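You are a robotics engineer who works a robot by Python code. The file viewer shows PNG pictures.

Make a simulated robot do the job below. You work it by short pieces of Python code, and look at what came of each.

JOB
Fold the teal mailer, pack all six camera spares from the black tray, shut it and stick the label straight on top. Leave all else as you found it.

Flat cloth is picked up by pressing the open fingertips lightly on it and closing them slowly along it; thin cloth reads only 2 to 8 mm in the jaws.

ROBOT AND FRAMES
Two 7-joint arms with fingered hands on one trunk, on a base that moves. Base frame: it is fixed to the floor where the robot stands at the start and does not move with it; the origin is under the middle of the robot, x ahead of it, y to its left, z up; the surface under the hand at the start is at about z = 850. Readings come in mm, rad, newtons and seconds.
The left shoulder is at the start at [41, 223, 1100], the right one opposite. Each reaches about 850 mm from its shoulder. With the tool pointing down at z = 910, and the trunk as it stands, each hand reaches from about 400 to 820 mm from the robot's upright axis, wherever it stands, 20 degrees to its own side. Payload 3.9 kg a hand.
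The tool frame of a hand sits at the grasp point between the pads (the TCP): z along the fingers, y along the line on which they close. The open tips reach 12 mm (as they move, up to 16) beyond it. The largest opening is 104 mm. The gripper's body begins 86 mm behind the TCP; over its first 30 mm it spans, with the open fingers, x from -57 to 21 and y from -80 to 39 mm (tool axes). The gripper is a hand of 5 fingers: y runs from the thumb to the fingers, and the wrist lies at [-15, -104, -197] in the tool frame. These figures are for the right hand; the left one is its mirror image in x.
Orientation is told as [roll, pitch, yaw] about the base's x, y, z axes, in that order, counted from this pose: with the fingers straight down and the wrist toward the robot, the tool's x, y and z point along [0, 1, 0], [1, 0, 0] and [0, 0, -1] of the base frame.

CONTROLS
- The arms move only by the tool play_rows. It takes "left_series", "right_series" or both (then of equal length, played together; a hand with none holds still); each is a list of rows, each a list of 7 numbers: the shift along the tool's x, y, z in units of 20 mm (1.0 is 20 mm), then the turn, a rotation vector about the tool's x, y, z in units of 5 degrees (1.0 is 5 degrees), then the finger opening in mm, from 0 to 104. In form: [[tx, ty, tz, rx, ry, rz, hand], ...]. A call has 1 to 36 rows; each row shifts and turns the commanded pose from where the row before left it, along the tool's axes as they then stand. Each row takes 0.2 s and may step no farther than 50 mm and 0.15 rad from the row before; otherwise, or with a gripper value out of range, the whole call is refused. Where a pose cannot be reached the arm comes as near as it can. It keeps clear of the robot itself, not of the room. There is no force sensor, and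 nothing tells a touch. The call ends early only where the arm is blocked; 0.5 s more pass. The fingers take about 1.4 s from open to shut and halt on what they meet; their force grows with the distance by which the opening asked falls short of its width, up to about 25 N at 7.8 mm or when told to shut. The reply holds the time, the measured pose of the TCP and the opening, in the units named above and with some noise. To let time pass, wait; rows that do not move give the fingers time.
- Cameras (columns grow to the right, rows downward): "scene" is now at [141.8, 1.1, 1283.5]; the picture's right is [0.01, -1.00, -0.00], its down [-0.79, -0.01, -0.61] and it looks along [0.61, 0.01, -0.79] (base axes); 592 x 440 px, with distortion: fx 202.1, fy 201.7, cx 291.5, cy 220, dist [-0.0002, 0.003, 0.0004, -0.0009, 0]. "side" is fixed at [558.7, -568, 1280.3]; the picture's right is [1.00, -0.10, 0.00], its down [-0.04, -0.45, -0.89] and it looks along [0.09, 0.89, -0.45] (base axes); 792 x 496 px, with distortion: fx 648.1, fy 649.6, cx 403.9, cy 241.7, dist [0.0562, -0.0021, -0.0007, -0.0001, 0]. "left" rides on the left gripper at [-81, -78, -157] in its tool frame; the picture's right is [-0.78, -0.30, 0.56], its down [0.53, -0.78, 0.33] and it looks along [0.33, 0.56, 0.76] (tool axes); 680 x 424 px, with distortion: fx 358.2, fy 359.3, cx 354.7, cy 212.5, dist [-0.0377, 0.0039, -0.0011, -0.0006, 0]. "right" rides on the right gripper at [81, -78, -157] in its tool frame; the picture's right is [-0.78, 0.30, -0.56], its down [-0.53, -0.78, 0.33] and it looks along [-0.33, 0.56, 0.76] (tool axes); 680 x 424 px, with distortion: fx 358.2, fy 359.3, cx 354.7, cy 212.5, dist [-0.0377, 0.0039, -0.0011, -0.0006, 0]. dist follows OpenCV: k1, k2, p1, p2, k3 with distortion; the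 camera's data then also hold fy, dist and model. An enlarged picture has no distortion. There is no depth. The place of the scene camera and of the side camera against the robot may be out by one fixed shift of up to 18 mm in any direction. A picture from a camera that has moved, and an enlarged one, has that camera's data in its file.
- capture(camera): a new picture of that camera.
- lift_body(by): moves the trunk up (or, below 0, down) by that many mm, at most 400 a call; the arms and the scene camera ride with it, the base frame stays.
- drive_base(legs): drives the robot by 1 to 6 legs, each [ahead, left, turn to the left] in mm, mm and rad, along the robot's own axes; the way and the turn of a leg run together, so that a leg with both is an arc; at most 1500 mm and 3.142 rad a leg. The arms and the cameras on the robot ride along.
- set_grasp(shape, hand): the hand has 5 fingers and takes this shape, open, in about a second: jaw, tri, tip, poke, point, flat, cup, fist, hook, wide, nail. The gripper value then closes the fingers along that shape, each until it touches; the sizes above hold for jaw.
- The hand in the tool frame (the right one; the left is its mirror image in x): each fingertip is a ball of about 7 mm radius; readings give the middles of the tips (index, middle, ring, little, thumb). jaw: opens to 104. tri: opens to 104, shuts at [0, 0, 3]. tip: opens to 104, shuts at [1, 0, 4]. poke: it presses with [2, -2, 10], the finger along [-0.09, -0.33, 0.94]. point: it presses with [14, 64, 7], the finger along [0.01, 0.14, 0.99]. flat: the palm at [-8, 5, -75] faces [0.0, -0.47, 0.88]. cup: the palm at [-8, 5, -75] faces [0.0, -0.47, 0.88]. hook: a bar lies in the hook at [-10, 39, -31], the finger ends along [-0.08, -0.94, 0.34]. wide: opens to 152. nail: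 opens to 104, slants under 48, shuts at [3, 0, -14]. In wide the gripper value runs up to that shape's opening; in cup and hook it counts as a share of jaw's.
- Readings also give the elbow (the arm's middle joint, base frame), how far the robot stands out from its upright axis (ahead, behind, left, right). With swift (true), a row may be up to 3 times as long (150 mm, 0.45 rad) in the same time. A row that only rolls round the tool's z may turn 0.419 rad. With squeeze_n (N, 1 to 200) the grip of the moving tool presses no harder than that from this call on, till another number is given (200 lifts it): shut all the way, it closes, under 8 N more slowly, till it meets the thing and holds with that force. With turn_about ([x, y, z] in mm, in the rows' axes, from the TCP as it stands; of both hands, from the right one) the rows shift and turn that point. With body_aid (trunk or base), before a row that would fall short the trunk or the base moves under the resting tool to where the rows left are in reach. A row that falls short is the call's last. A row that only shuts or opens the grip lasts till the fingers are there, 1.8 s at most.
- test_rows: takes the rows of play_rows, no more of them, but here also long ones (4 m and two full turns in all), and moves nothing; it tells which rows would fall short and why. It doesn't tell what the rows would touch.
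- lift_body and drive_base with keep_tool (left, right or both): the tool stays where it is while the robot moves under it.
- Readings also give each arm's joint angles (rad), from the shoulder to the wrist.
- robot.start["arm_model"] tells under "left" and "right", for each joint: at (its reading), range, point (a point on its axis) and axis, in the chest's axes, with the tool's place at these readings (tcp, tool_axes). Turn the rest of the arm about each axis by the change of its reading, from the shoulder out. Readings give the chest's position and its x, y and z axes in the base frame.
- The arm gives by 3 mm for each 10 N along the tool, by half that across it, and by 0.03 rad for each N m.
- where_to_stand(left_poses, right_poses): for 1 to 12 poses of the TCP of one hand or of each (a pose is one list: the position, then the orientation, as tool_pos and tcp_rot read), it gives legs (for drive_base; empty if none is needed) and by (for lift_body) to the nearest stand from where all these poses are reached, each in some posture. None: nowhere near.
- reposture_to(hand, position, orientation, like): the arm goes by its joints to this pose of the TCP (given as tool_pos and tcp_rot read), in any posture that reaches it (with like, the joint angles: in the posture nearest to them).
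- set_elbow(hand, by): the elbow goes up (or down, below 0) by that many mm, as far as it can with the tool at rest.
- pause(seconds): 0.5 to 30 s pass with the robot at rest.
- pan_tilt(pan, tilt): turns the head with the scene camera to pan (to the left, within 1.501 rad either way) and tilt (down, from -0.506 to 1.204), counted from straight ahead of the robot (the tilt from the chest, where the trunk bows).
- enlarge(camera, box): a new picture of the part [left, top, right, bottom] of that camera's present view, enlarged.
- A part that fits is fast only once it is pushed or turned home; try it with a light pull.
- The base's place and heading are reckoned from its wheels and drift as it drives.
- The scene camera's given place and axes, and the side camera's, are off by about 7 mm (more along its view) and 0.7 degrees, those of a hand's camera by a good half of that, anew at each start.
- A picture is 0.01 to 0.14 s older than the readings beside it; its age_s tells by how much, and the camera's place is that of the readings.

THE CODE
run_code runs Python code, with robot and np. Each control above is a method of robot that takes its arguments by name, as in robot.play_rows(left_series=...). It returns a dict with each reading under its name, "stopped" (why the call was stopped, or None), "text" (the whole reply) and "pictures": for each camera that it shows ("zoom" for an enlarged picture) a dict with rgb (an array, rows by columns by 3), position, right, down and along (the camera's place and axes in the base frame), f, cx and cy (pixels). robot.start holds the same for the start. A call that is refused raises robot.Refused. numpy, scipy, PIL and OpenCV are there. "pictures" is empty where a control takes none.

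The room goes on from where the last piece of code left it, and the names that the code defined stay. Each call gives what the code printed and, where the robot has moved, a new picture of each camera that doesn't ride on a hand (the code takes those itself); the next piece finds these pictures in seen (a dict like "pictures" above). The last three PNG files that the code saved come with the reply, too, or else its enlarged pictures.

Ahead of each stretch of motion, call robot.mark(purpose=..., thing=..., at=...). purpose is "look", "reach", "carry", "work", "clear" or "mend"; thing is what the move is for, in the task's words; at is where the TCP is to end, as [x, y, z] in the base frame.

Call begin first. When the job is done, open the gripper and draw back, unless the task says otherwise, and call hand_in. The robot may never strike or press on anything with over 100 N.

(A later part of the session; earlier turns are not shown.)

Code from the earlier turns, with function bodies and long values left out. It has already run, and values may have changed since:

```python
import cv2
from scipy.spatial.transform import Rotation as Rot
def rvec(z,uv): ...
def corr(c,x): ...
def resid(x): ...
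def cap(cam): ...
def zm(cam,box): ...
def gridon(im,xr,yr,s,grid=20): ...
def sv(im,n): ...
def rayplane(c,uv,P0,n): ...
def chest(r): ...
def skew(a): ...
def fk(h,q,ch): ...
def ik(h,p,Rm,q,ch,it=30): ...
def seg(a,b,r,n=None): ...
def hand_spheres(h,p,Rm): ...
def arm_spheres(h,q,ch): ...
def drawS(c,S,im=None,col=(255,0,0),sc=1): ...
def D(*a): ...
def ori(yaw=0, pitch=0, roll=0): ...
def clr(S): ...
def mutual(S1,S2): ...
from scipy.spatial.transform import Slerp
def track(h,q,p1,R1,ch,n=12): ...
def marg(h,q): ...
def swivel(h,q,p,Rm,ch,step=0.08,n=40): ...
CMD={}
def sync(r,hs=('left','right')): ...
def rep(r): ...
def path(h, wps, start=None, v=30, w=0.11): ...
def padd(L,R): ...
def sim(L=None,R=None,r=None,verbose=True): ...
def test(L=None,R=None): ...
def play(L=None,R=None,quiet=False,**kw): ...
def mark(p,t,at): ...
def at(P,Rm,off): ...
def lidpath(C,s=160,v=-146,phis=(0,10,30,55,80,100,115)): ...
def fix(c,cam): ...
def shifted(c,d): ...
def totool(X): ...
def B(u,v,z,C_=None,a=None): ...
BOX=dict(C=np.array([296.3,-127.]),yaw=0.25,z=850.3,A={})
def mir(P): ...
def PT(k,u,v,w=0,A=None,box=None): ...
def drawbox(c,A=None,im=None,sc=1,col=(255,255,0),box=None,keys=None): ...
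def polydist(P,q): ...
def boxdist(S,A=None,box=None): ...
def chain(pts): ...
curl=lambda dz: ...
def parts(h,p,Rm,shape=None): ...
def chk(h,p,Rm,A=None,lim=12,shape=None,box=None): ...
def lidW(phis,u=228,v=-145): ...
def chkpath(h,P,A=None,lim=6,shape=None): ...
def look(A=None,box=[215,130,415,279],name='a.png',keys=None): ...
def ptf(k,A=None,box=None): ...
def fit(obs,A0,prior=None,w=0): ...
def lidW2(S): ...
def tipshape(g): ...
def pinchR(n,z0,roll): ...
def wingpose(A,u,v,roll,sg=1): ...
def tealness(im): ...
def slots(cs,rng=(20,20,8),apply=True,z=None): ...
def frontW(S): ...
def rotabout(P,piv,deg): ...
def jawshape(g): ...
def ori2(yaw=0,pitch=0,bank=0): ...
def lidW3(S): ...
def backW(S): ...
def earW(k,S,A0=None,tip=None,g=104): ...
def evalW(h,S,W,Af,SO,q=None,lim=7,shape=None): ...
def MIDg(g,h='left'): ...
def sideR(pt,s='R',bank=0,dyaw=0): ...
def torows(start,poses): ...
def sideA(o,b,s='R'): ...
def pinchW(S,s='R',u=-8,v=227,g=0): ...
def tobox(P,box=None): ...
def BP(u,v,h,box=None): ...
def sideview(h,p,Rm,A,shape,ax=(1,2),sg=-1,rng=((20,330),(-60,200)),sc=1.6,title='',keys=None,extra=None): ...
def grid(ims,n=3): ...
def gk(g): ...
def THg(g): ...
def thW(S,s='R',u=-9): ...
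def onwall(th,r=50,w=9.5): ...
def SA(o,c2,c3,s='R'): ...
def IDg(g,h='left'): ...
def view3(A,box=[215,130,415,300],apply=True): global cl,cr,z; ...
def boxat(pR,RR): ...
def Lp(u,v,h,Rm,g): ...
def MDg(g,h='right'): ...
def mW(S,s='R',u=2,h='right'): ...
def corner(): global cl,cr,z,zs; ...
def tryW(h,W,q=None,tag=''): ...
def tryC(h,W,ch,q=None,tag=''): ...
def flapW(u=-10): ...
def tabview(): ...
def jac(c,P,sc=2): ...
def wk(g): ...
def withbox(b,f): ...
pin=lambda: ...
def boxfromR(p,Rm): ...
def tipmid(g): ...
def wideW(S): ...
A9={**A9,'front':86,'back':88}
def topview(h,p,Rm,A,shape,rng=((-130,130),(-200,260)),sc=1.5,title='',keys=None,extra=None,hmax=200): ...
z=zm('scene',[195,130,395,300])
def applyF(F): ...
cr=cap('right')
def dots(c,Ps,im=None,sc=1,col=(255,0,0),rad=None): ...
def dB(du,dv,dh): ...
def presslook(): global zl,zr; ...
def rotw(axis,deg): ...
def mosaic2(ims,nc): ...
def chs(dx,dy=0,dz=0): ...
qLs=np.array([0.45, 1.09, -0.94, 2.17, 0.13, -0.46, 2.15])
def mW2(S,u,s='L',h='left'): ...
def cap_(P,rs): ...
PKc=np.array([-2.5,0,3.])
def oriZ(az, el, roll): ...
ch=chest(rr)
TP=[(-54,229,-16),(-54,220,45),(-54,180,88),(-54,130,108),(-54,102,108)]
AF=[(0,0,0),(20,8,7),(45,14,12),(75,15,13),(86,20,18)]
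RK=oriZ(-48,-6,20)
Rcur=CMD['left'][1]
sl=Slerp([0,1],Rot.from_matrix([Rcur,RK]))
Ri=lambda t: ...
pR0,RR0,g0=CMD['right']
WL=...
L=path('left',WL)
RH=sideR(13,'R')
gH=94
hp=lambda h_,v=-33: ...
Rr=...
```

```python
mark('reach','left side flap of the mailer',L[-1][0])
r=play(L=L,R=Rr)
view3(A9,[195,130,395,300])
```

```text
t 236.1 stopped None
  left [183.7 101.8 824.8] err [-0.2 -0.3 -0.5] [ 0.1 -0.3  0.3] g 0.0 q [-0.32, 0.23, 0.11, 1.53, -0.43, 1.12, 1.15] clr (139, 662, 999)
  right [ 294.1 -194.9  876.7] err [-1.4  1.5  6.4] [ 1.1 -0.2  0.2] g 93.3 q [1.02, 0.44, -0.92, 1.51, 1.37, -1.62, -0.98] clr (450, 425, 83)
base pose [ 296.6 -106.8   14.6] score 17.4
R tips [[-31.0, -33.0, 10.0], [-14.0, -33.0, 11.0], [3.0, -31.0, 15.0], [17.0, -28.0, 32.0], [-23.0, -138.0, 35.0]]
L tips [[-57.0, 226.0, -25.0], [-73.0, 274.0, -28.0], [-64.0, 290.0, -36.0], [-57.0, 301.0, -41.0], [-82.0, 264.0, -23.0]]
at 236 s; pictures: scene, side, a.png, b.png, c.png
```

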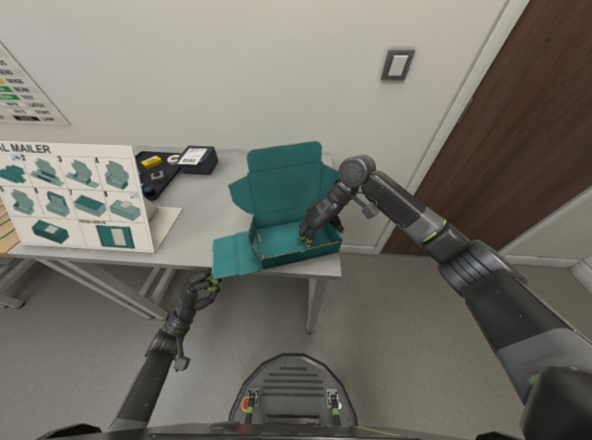

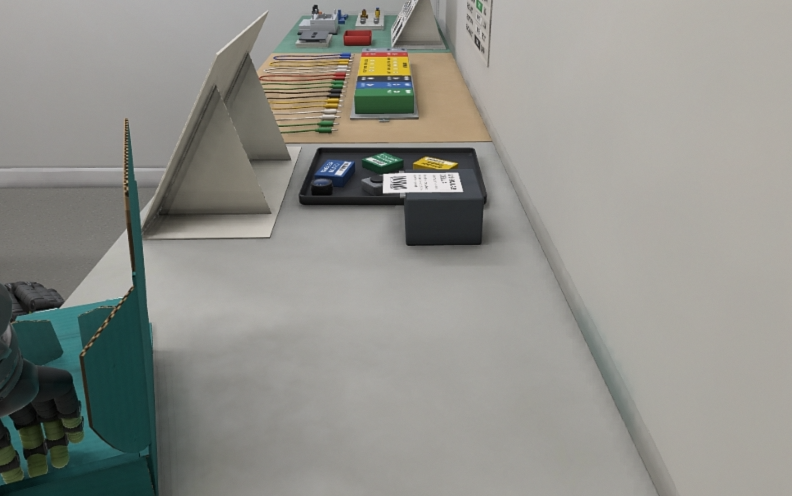

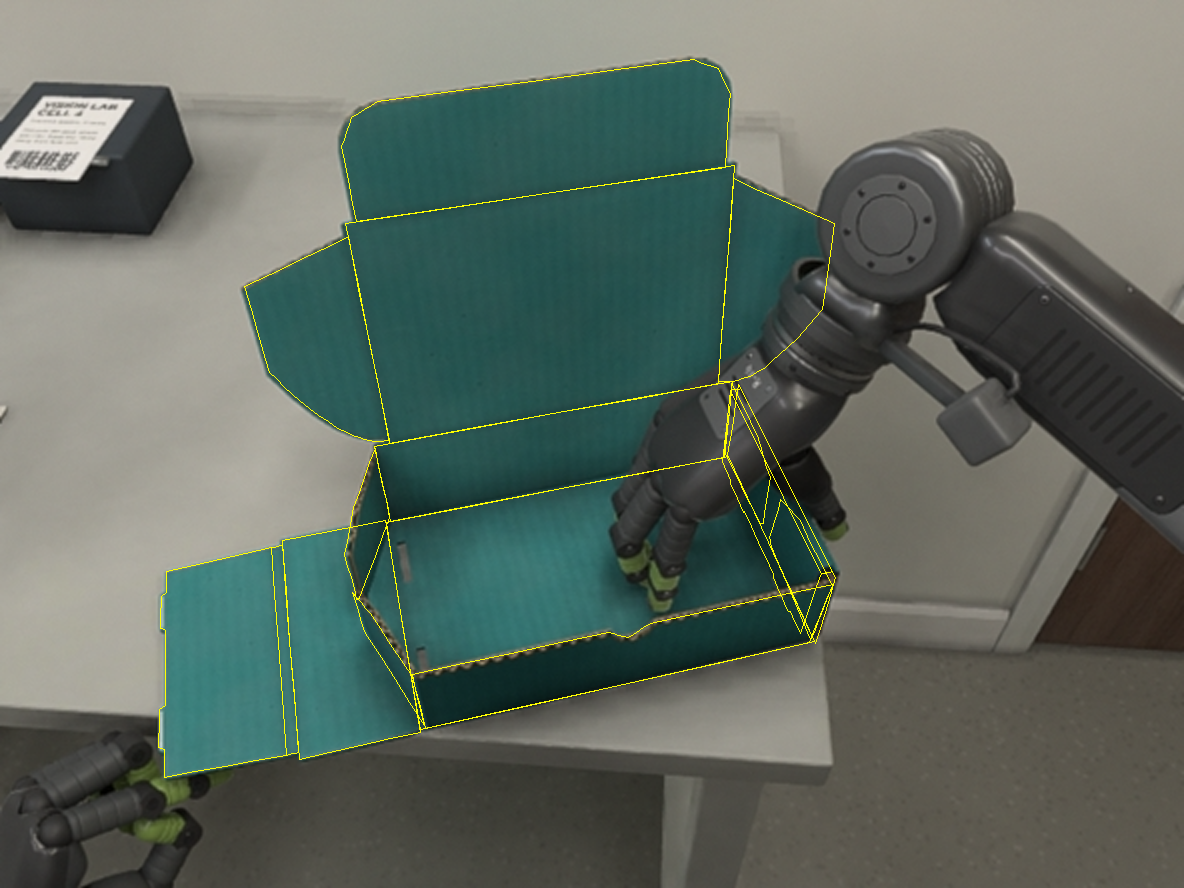

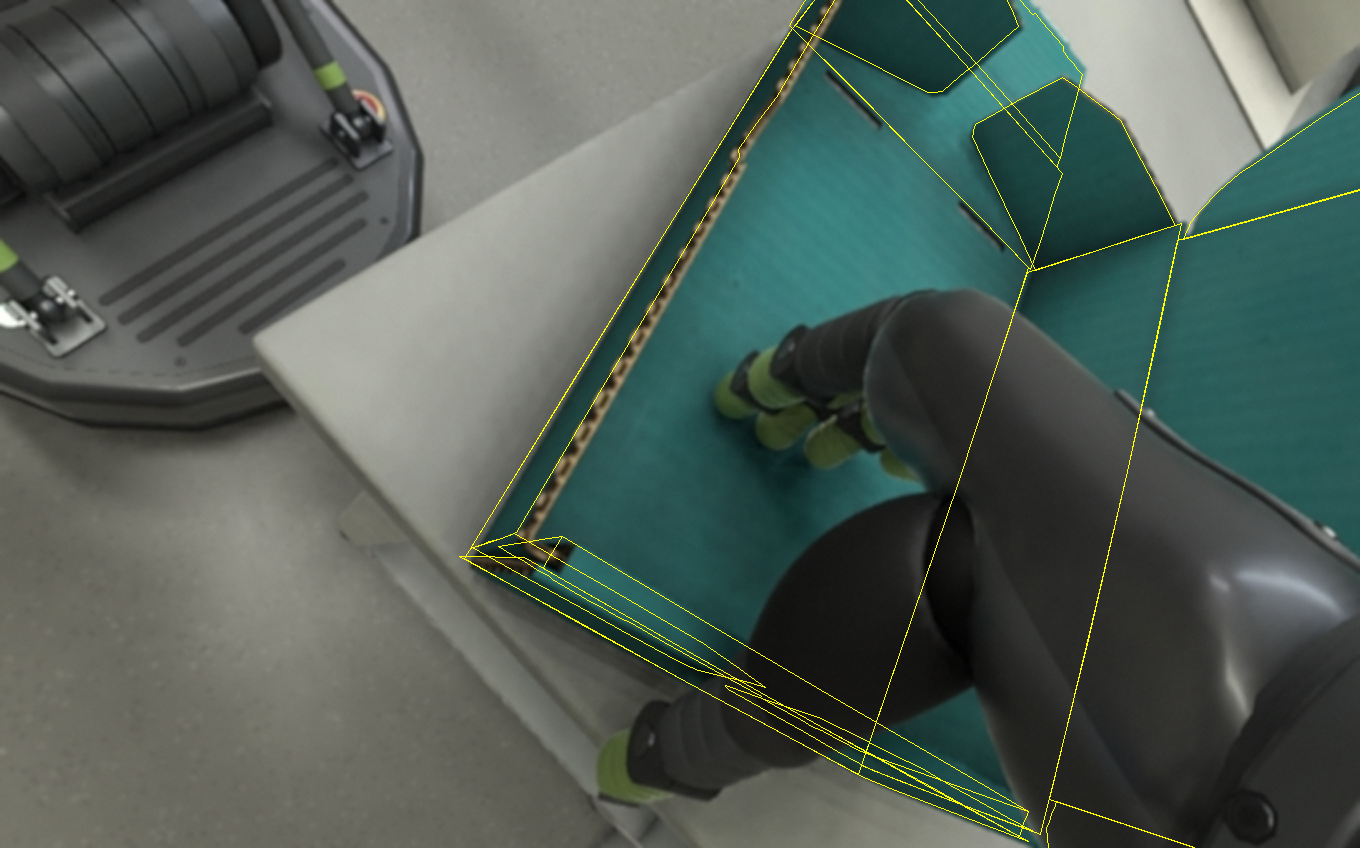

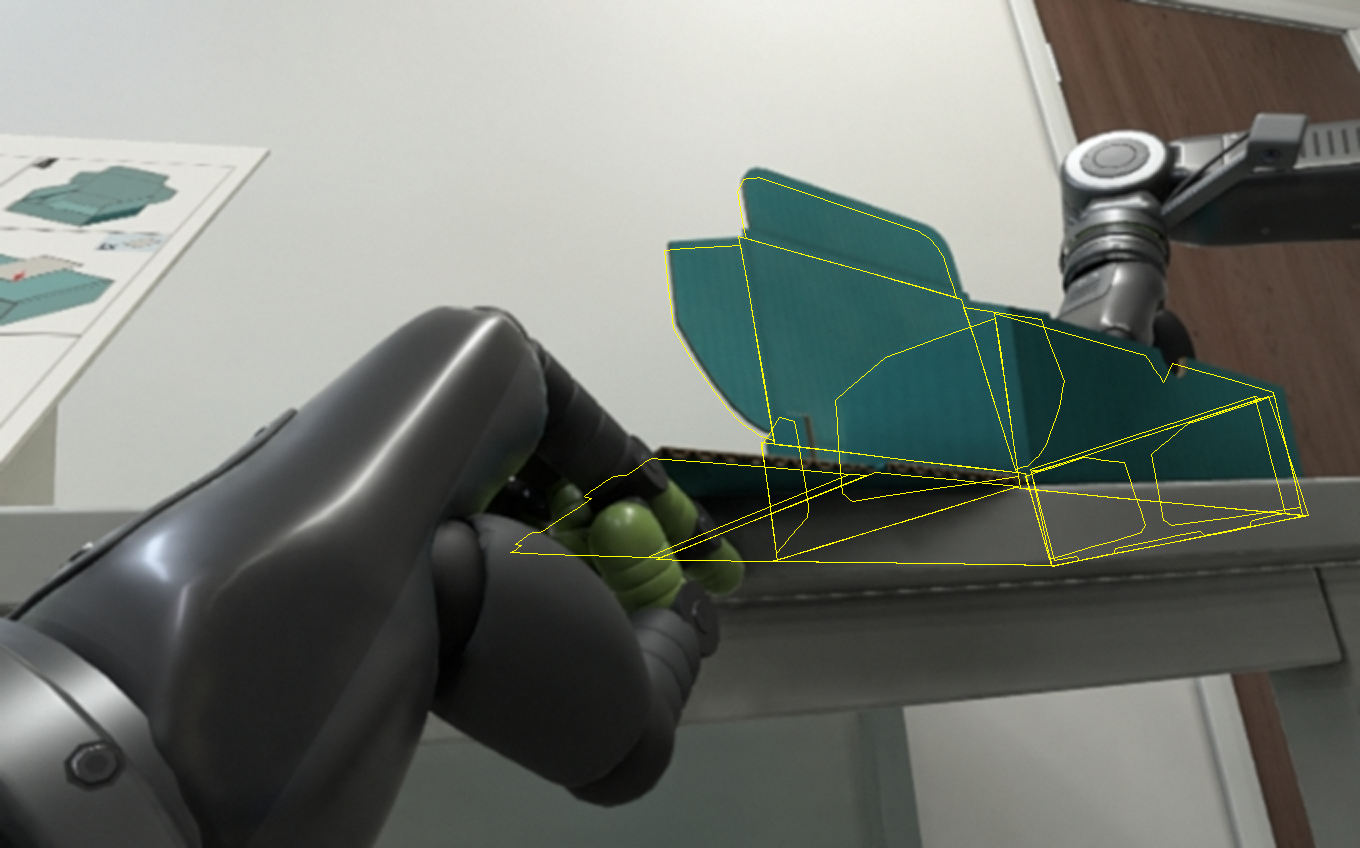

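```python
BOX.update(C=np.array([297.0,-107.2]),yaw=15.0)
WL=[(at(BP(-54,227,-4),RK,PKc),RK,0,2),(at(BP(-50,221,30),RK,PKc),RK,0,2),(at(BP(-48,205,62),RK,PKc),RK,0,3)]
L=path('left',WL); sim(L)
mark('work','left side flap of the mailer',L[-1][0])
r=play(L=L)
A9.update(SA(30,11,10,'L'),eFL=76,eBL=76)
view3(A9,[195,130,395,300],apply=False)
```

```text
sim rows 7 card,wall,table,jointmargin,err {'left': [136.0, 646.0, 999.0, 0.64, 0.0], 'right': [450.0, 425.0, 83.0, 0.39, 0.0]} mutual 301
t 238.0 stopped None
  left [197.   82.5 910.7] err [-0.3  0.3 -1.6] [ 0.1 -0.   0.4] g 0.0 q [-0.37, 0.27, 0.1, 1.87, -0.46, 0.84, 1.27] clr (156, 648, 999)
  right [ 294.5 -194.2  877.3] err [-1.   2.2  7. ] [ 1.2 -0.3  0.1] g 93.3 q [1.02, 0.44, -0.92, 1.51, 1.36, -1.62, -0.98] clr (451, 425, 82)
base pose [ 292.2 -103.9   10.4] score 11.7
R tips [[-31.0, -31.0, 11.0], [-14.0, -31.0, 13.0], [3.0, -30.0, 15.0], [17.0, -27.0, 32.0], [-24.0, -138.0, 36.0]]
L tips [[-49.0, 206.0, 59.0], [-64.0, 253.0, 58.0], [-54.0, 269.0, 50.0], [-48.0, 280.0, 45.0], [-73.0, 242.0, 63.0]]
at 238 s; pictures: scene, side, a.png, b.png, c.png
```

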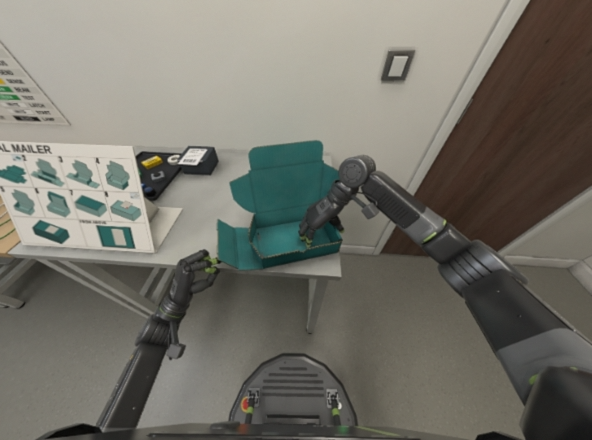

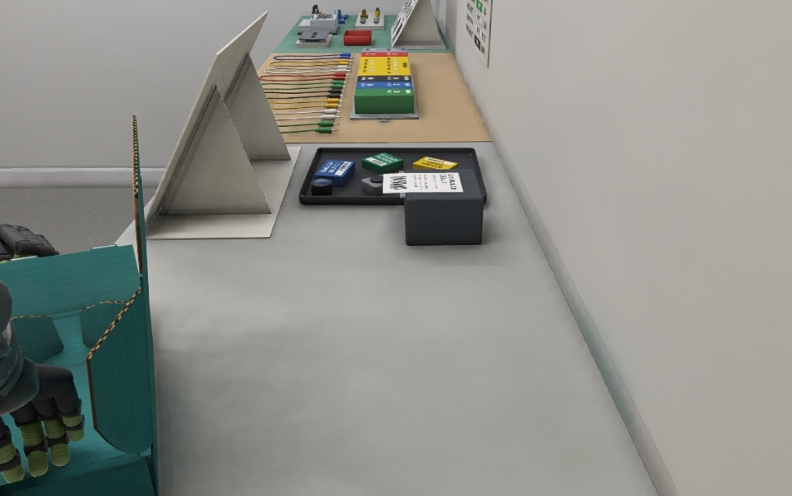

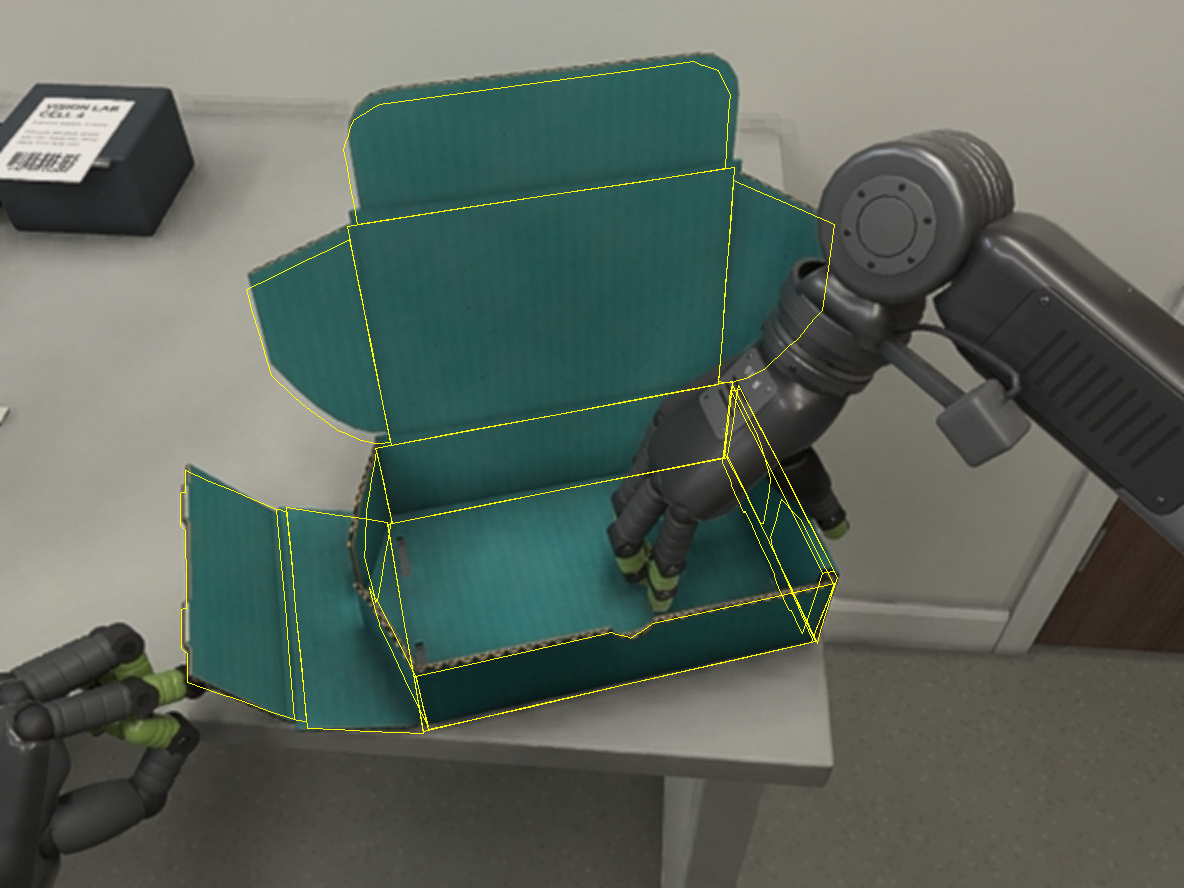

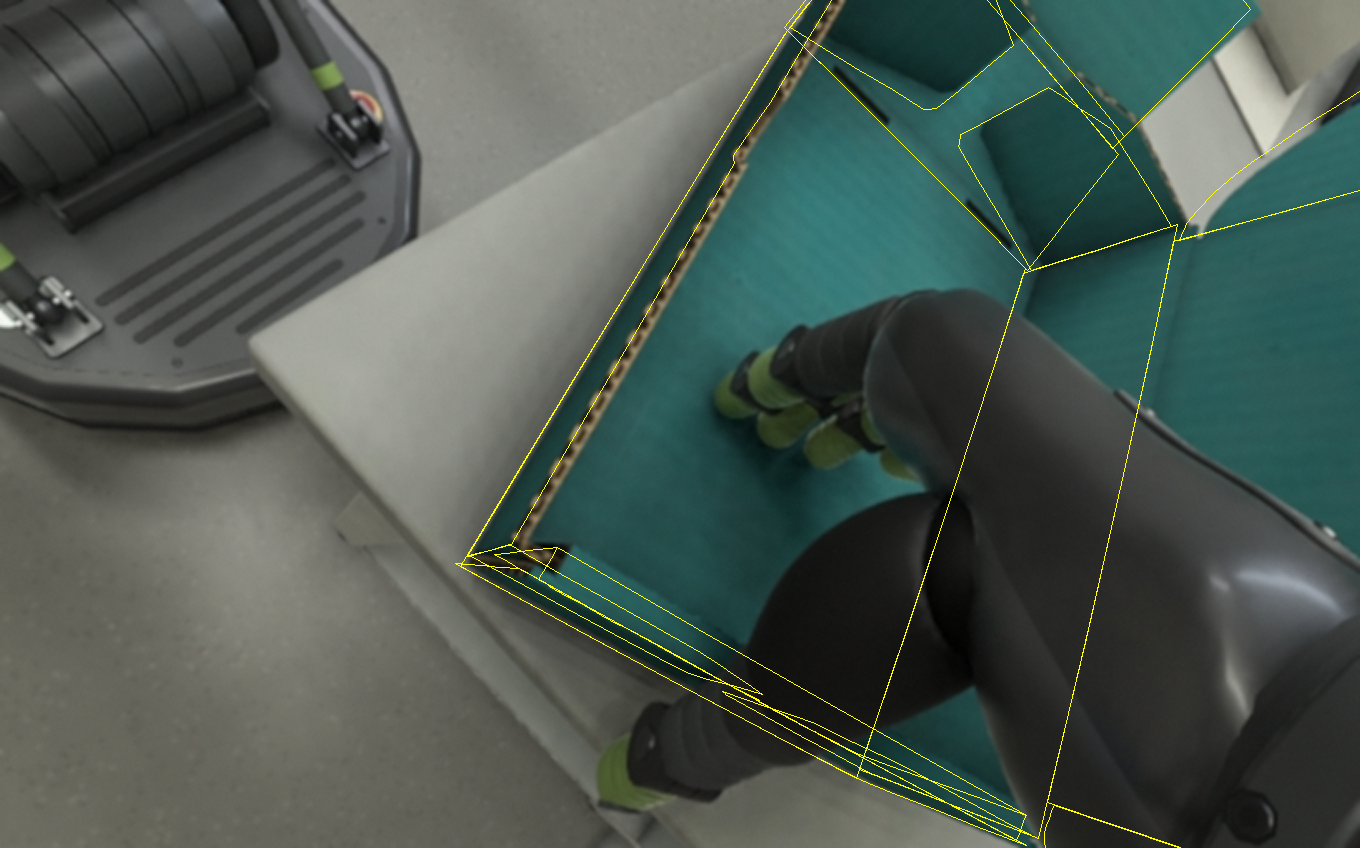

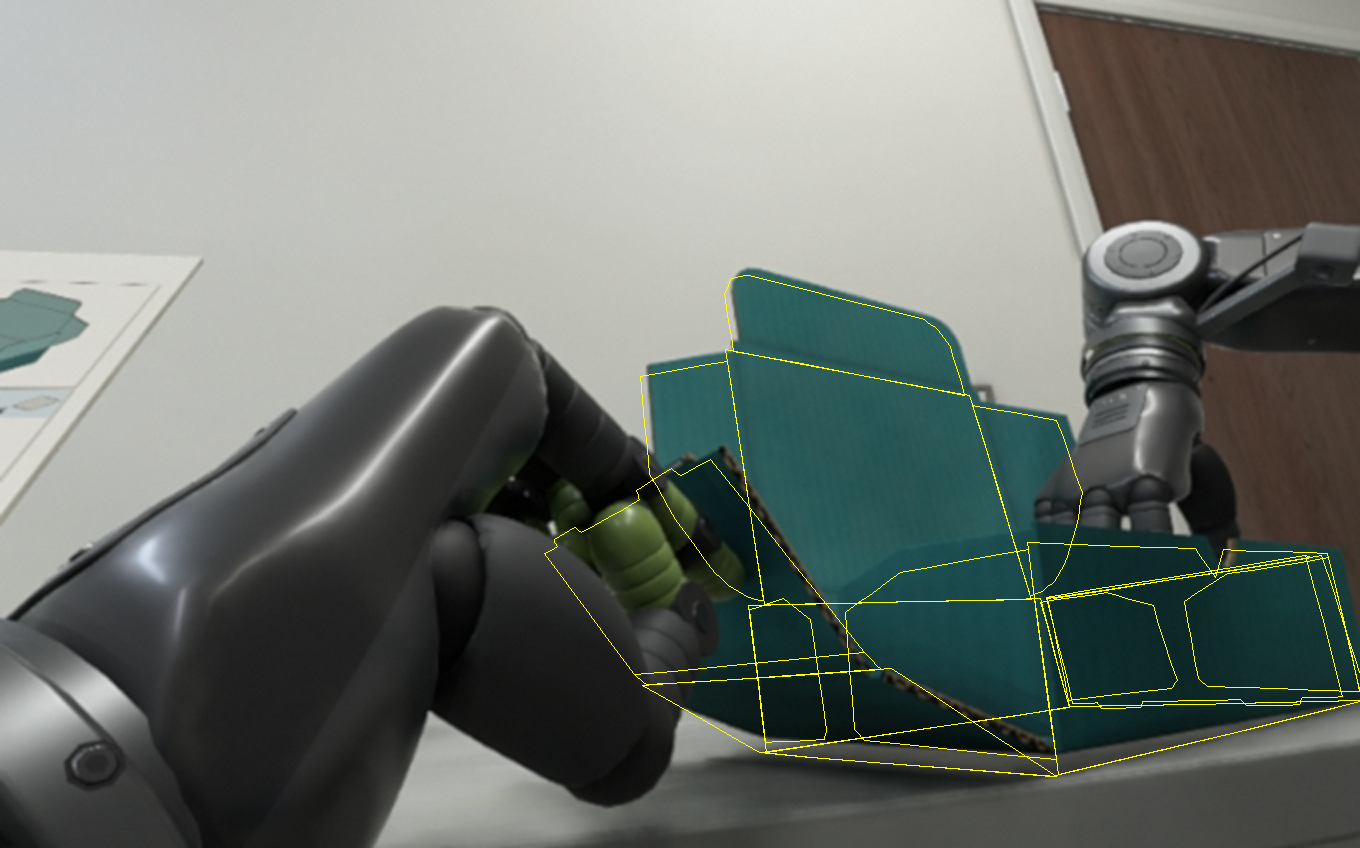

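```python
zr=zm('right',[380,0,640,160]); zs_=zm('scene',[215,210,285,280]); zl=zm('left',[330,200,580,400])
sv(cv2.resize(zs_['rgb'],None,fx=2,fy=2),'a.png'); sv(cv2.resize(zr['rgb'],None,fx=2,fy=2),'b.png'); sv(cv2.resize(zl['rgb'],None,fx=2,fy=2),'c.png')
```

```text
at 238 s; pictures: a.png, b.png, c.png
```

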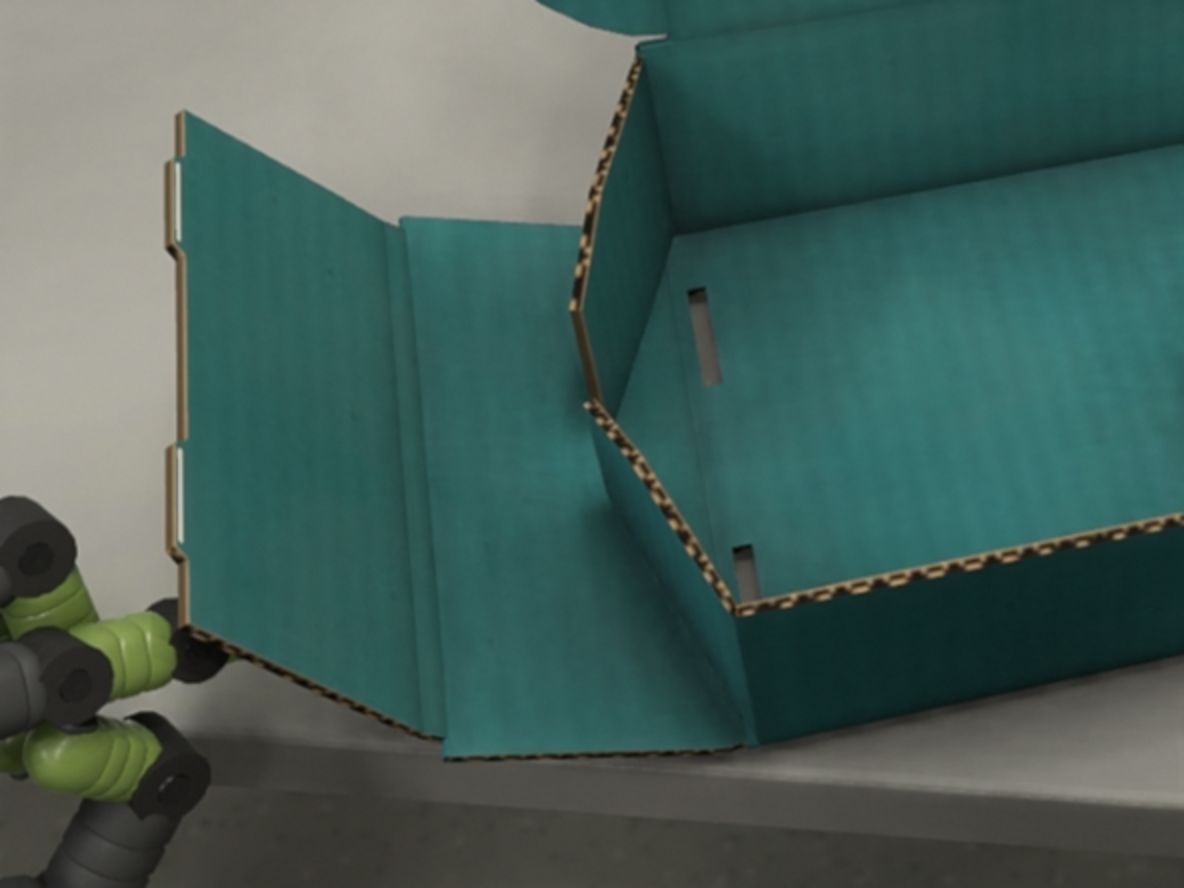

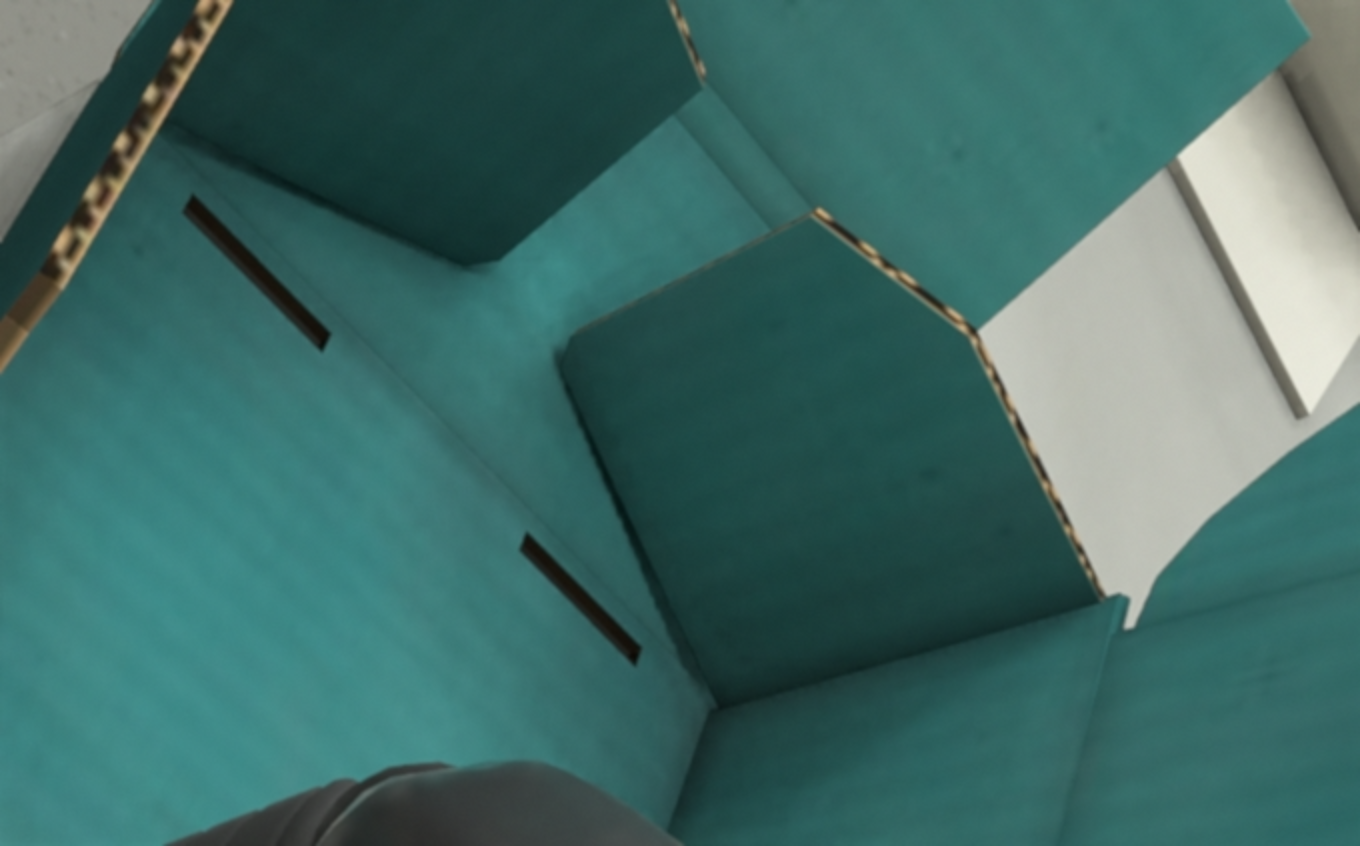

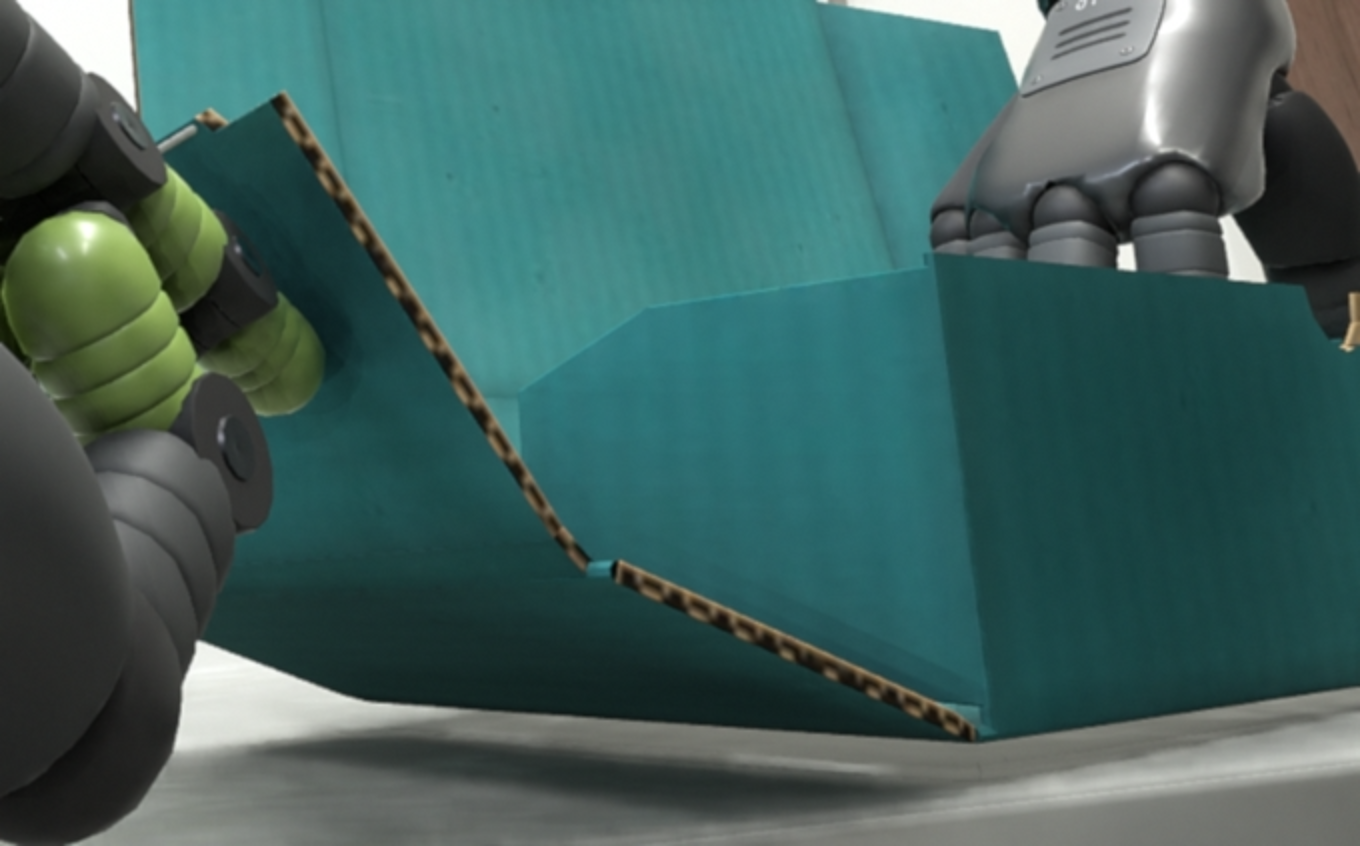

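```python
O=[(zs_,2,[('iL',68,247,182,112),('iL',-68,247,184,628),('oL',75,177.7,402,220),('oL',-75,177.7,446,757),('base',-73.5,112,752,745),('base',73.5,110,673,236),('front',-138.5,110.3,736,609),('back',138.5,110.3,638,45),('eBL',120.5,179,576,308),('eFL',-120.5,179,590,404)]),
   (zr,2,[('eBL',120.5,179,815,211),('eBL',133,155,973,332),('eFL',-120.5,179,704,80),('iL',68,247,1308,38),('base',73.5,110,718,707),('back',138.5,110.3,1122,596),('eBL',81,179,572,335),('eFL',-81,179,498,259)]),
   (zl,2,[('iL',-68,247,281,95),('oL',-75,177.7,617,570),('base',-73.5,112,980,735),('front',-138.5,110.3,930,255),('eFL',-133,155,647,308),('eFL',-120.5,179,522,392)]),
   (cr,2,[('base',-73.5,-113.3,470,562)]),(z,2,[('base',-73.5,-113.3,818,640)])]
F=fit(O,{'dx':0,'dy':0,'dz':4,'dyaw':0,'tx':2,'ty':0,'back':86,'front':86,'eFL':68,'eBL':68,'oL':20,'sL':17,'iL':17})
```

```text
{'dx': 0.4, 'dy': 0.4, 'dz': 3.6, 'dyaw': -0.0, 'tx': 1.4, 'ty': -0.1, 'back': 84.1, 'front': 84.1, 'eFL': 72.2, 'eBL': 70.7, 'oL': 21.0, 'sL': 18.9, 'iL': 17.8} rms 0.97 max 2.9
at 238 s; pictures: none, as the robot has not moved
```

```python
WL=[(at(BP(-48,186,76),RK,PKc),RK,0,6)]
L=path('left',WL)
pR0,RR0,g0=CMD['right']
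Rr=path('right',[(pR0+[0,0,-3],RR0,g0,2)])
mark('work','left side flap of the mailer',L[-1][0])
r=play(L=L,R=Rr)
A9.update(SA(42,18,16,'L'),eFL=80,eBL=80,front=84.5,back=84.5)
view3(A9,[195,130,395,300],apply=False)
```

```text
t 239.8 stopped None
  left [200.9  63.4 925. ] err [-1.3 -0.5 -1.3] [-0.1 -0.3  0.1] g 0.0 q [-0.36, 0.26, 0.06, 1.92, -0.48, 0.77, 1.27] clr (170, 642, 999)
  right [ 295.2 -194.7  874.9] err [-0.3  1.7  7.6] [ 1.6 -0.3  0.2] g 94.3 q [1.02, 0.44, -0.92, 1.5, 1.37, -1.61, -0.99] clr (450, 424, 82)
base pose [ 296.3 -106.2   14.3] score 19.1
R tips [[-31.0, -32.0, 9.0], [-14.0, -32.0, 10.0], [3.0, -30.0, 13.0], [17.0, -27.0, 30.0], [-23.0, -139.0, 33.0]]
L tips [[-47.0, 186.0, 77.0], [-65.0, 234.0, 73.0], [-55.0, 249.0, 64.0], [-49.0, 260.0, 59.0], [-74.0, 223.0, 77.0]]
at 240 s; pictures: scene, side, a.png, b.png, c.png
```

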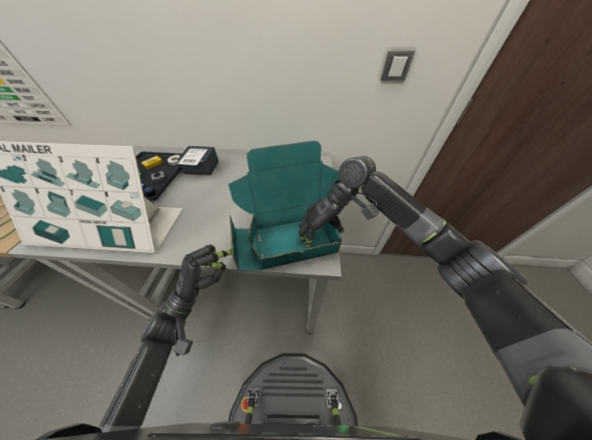

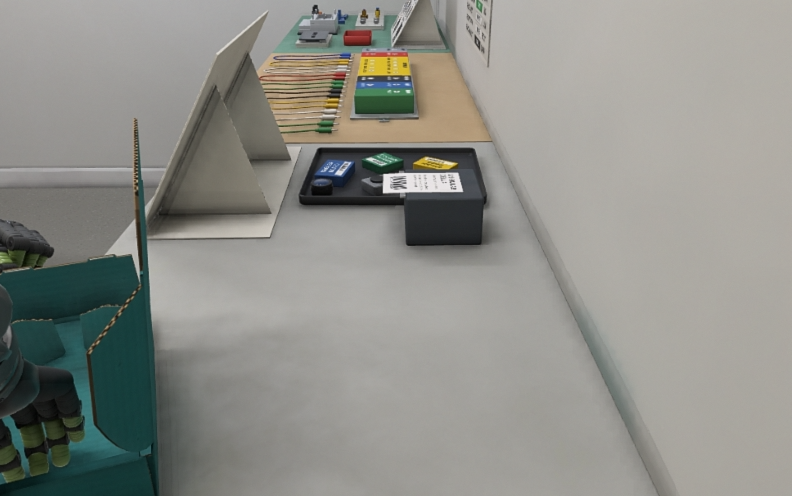

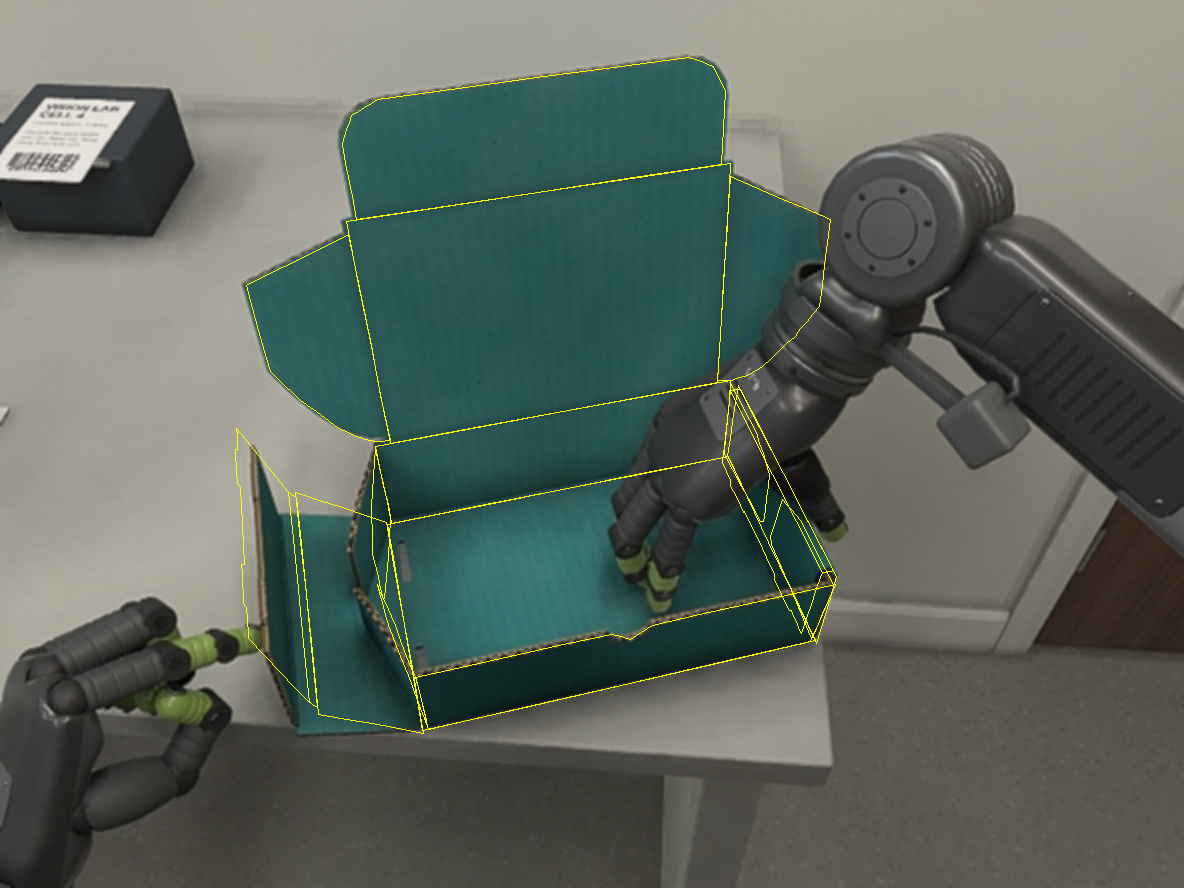

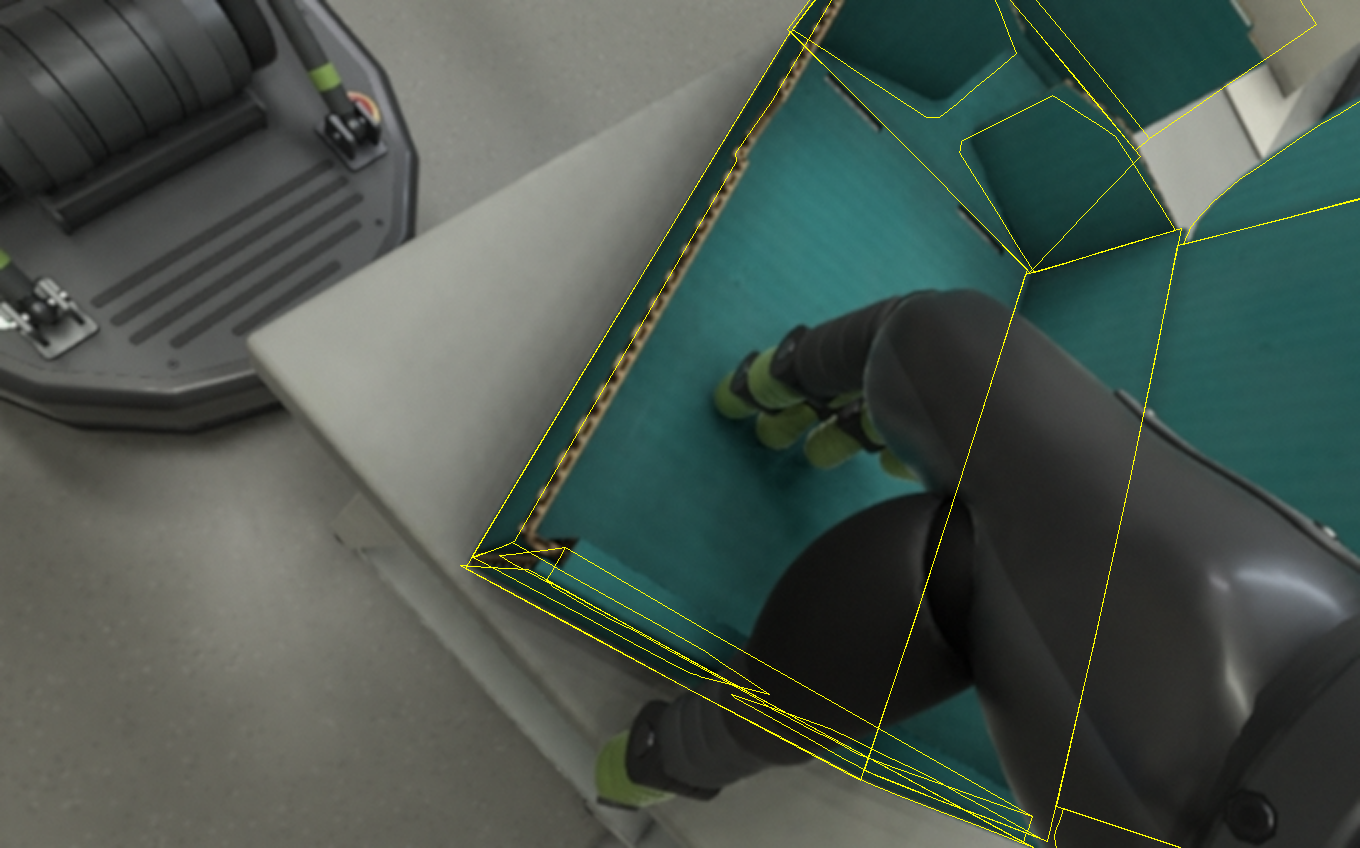

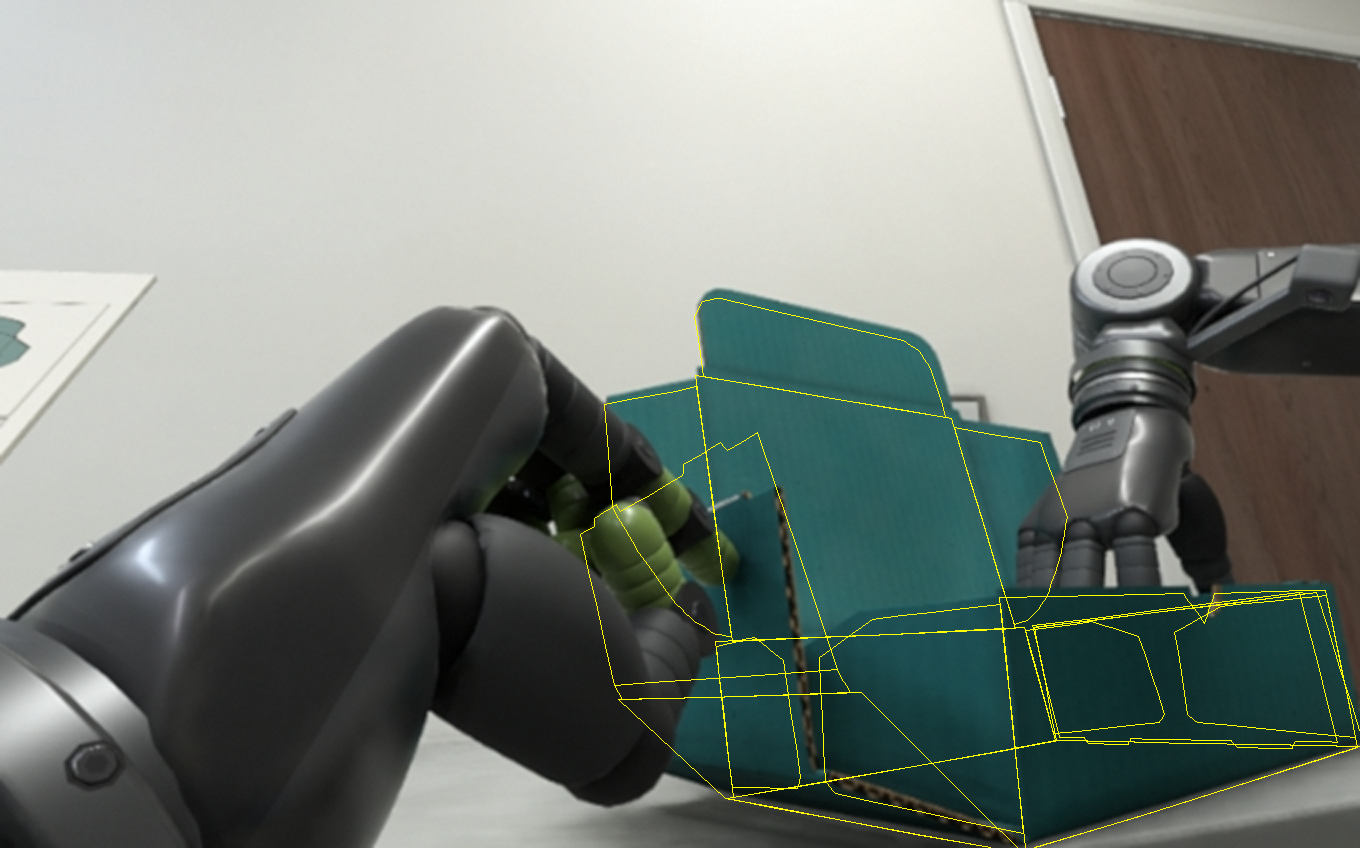

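```python
BOX.update(C=np.array([297.0,-106.8]),yaw=14.7)
A9.update(SA(3,10,10,'L'),eFL=71,eBL=71,front=85,back=85)
WL=[(at(BP(-49,207,52),RK,PKc),RK,0,2),(at(BP(-52,222,22),RK,PKc),RK,0,2),(at(BP(-56,224,5),RK,PKc),RK,0,2),(at(BP(-56,215,4),RK,PKc),RK,0,2)]
L=path('left',WL)
pR0,RR0,g0=CMD['right']
RE=sideR(-12,'R'); gE=86
te=lambda v,h_,g=gE,Rm=RE:at(BP(-11,v,h_),Rm,THg(g))
Rr=[[pR0,RR0,g0]]*5+path('right',[(pR0+dB(0,-3,30),RR0,g0,2),(pR0+dB(3,15,66),sideR(6,'R'),92,2),(te(-20,82,88,sideR(-5,'R')),sideR(-5,'R'),88,3),(te(42,58),RE,gE,3),(te(49,30),RE,gE,2),(te(49,5),RE,gE,3)])
sim(L,Rr)
for i,(p,Rm,g) in enumerate(Rr[5:]): print('R',i,round(g),tobox(p+Rm@THg(g)).round(0),tobox(p+Rm@IDg(g,'right')).round(0),[s for s in chk('right',p,Rm,A9,6,gk(g)) if 'table' not in s])
test(L,Rr)
p,Rm,g=Rr[-1]
ims=[sideview('right',p,Rm,A9,gk(g),sg=1,rng=((-140,260),(-30,230)),sc=1.6,keys=['base','oL','sL','iL','front','eFL','oR']),sideview('right',te(49,9,38),RE,{**A9,**SA(86,15,15,'L'),'eFL':106},gk(38),sg=1,rng=((-140,260),(-30,230)),sc=1.6,keys=['base','oL','sL','iL','front','eFL','oR'])]
sv(mosaic2(ims,2),'a.png')
```

```text
sim rows 20 card,wall,table,jointmargin,err {'left': [138.0, 643.0, 999.0, 0.63, 0.1], 'right': [301.0, 415.0, 72.0, 0.33, 0.0]} mutual 185
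R 0 94 [[ -23. -142.   39.]] [[-31. -37.  14.]] ['index[19/19]-base 6', 'mid[21/21]-base 5']
R 1 94 [[ -23. -143.   56.]] [[-31. -38.  31.]] []
R 2 93 [[ -23. -137.   75.]] [[-30. -32.  55.]] []
R 3 92 [[ -21. -125.   86.]] [[-27. -19.  74.]] []
R 4 91 [[-18. -97.  86.]] [[-24.   8.  81.]] []
R 5 89 [[-14. -56.  84.]] [[-20.  48.  87.]] []
R 6 88 [[-11. -20.  82.]] [[-17.  82.  90.]] []
R 7 87 [[-10.   6.  77.]] [[-16. 107.  90.]] []
R 8 86 [[-11.  29.  68.]] [[-17. 128.  86.]] []
R 9 86 [[-11.  42.  58.]] [[-17. 140.  78.]] []
R 10 86 [[-11.  47.  44.]] [[-17. 145.  65.]] []
R 11 86 [[-11.  49.  30.]] [[-17. 147.  50.]] ['index[17/18]-eFL 6']
R 12 86 [[-11.  49.  19.]] [[-17. 147.  39.]] ['index[14/18]-eFL 4', 'ring[16/18]-eBL 6', 'little[14/16]-eBL 3']
R 13 86 [[-11.  49.  10.]] [[-17. 147.  30.]] ['index[12/18]-eFL 1', 'ring[13/18]-eBL 3', 'little[12/16]-eBL -3', 'thumb[20/20]-base 0']
R 14 86 [[-11.  49.   5.]] [[-17. 147.  25.]] ['index[12/18]-eFL -1', 'ring[12/18]-eBL 2', 'little[11/16]-eBL -6', 'thumb[20/20]-base -4']
every row is in reach
left fingertips at the last pose, as now bent (base frame): [[190.0, 86.0, 855.0], [160.0, 129.0, 851.0], [165.0, 146.0, 843.0], [169.0, 158.0, 838.0], [155.0, 116.0, 856.0]]
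right fingertips at the last pose, as now bent (base frame): [[241.0, 36.0, 876.0], [258.0, 40.0, 876.0], [274.0, 44.0, 880.0], [290.0, 44.0, 896.0], [274.0, -66.0, 854.0]]
at 240 s; pictures: scene, side, a.png
```

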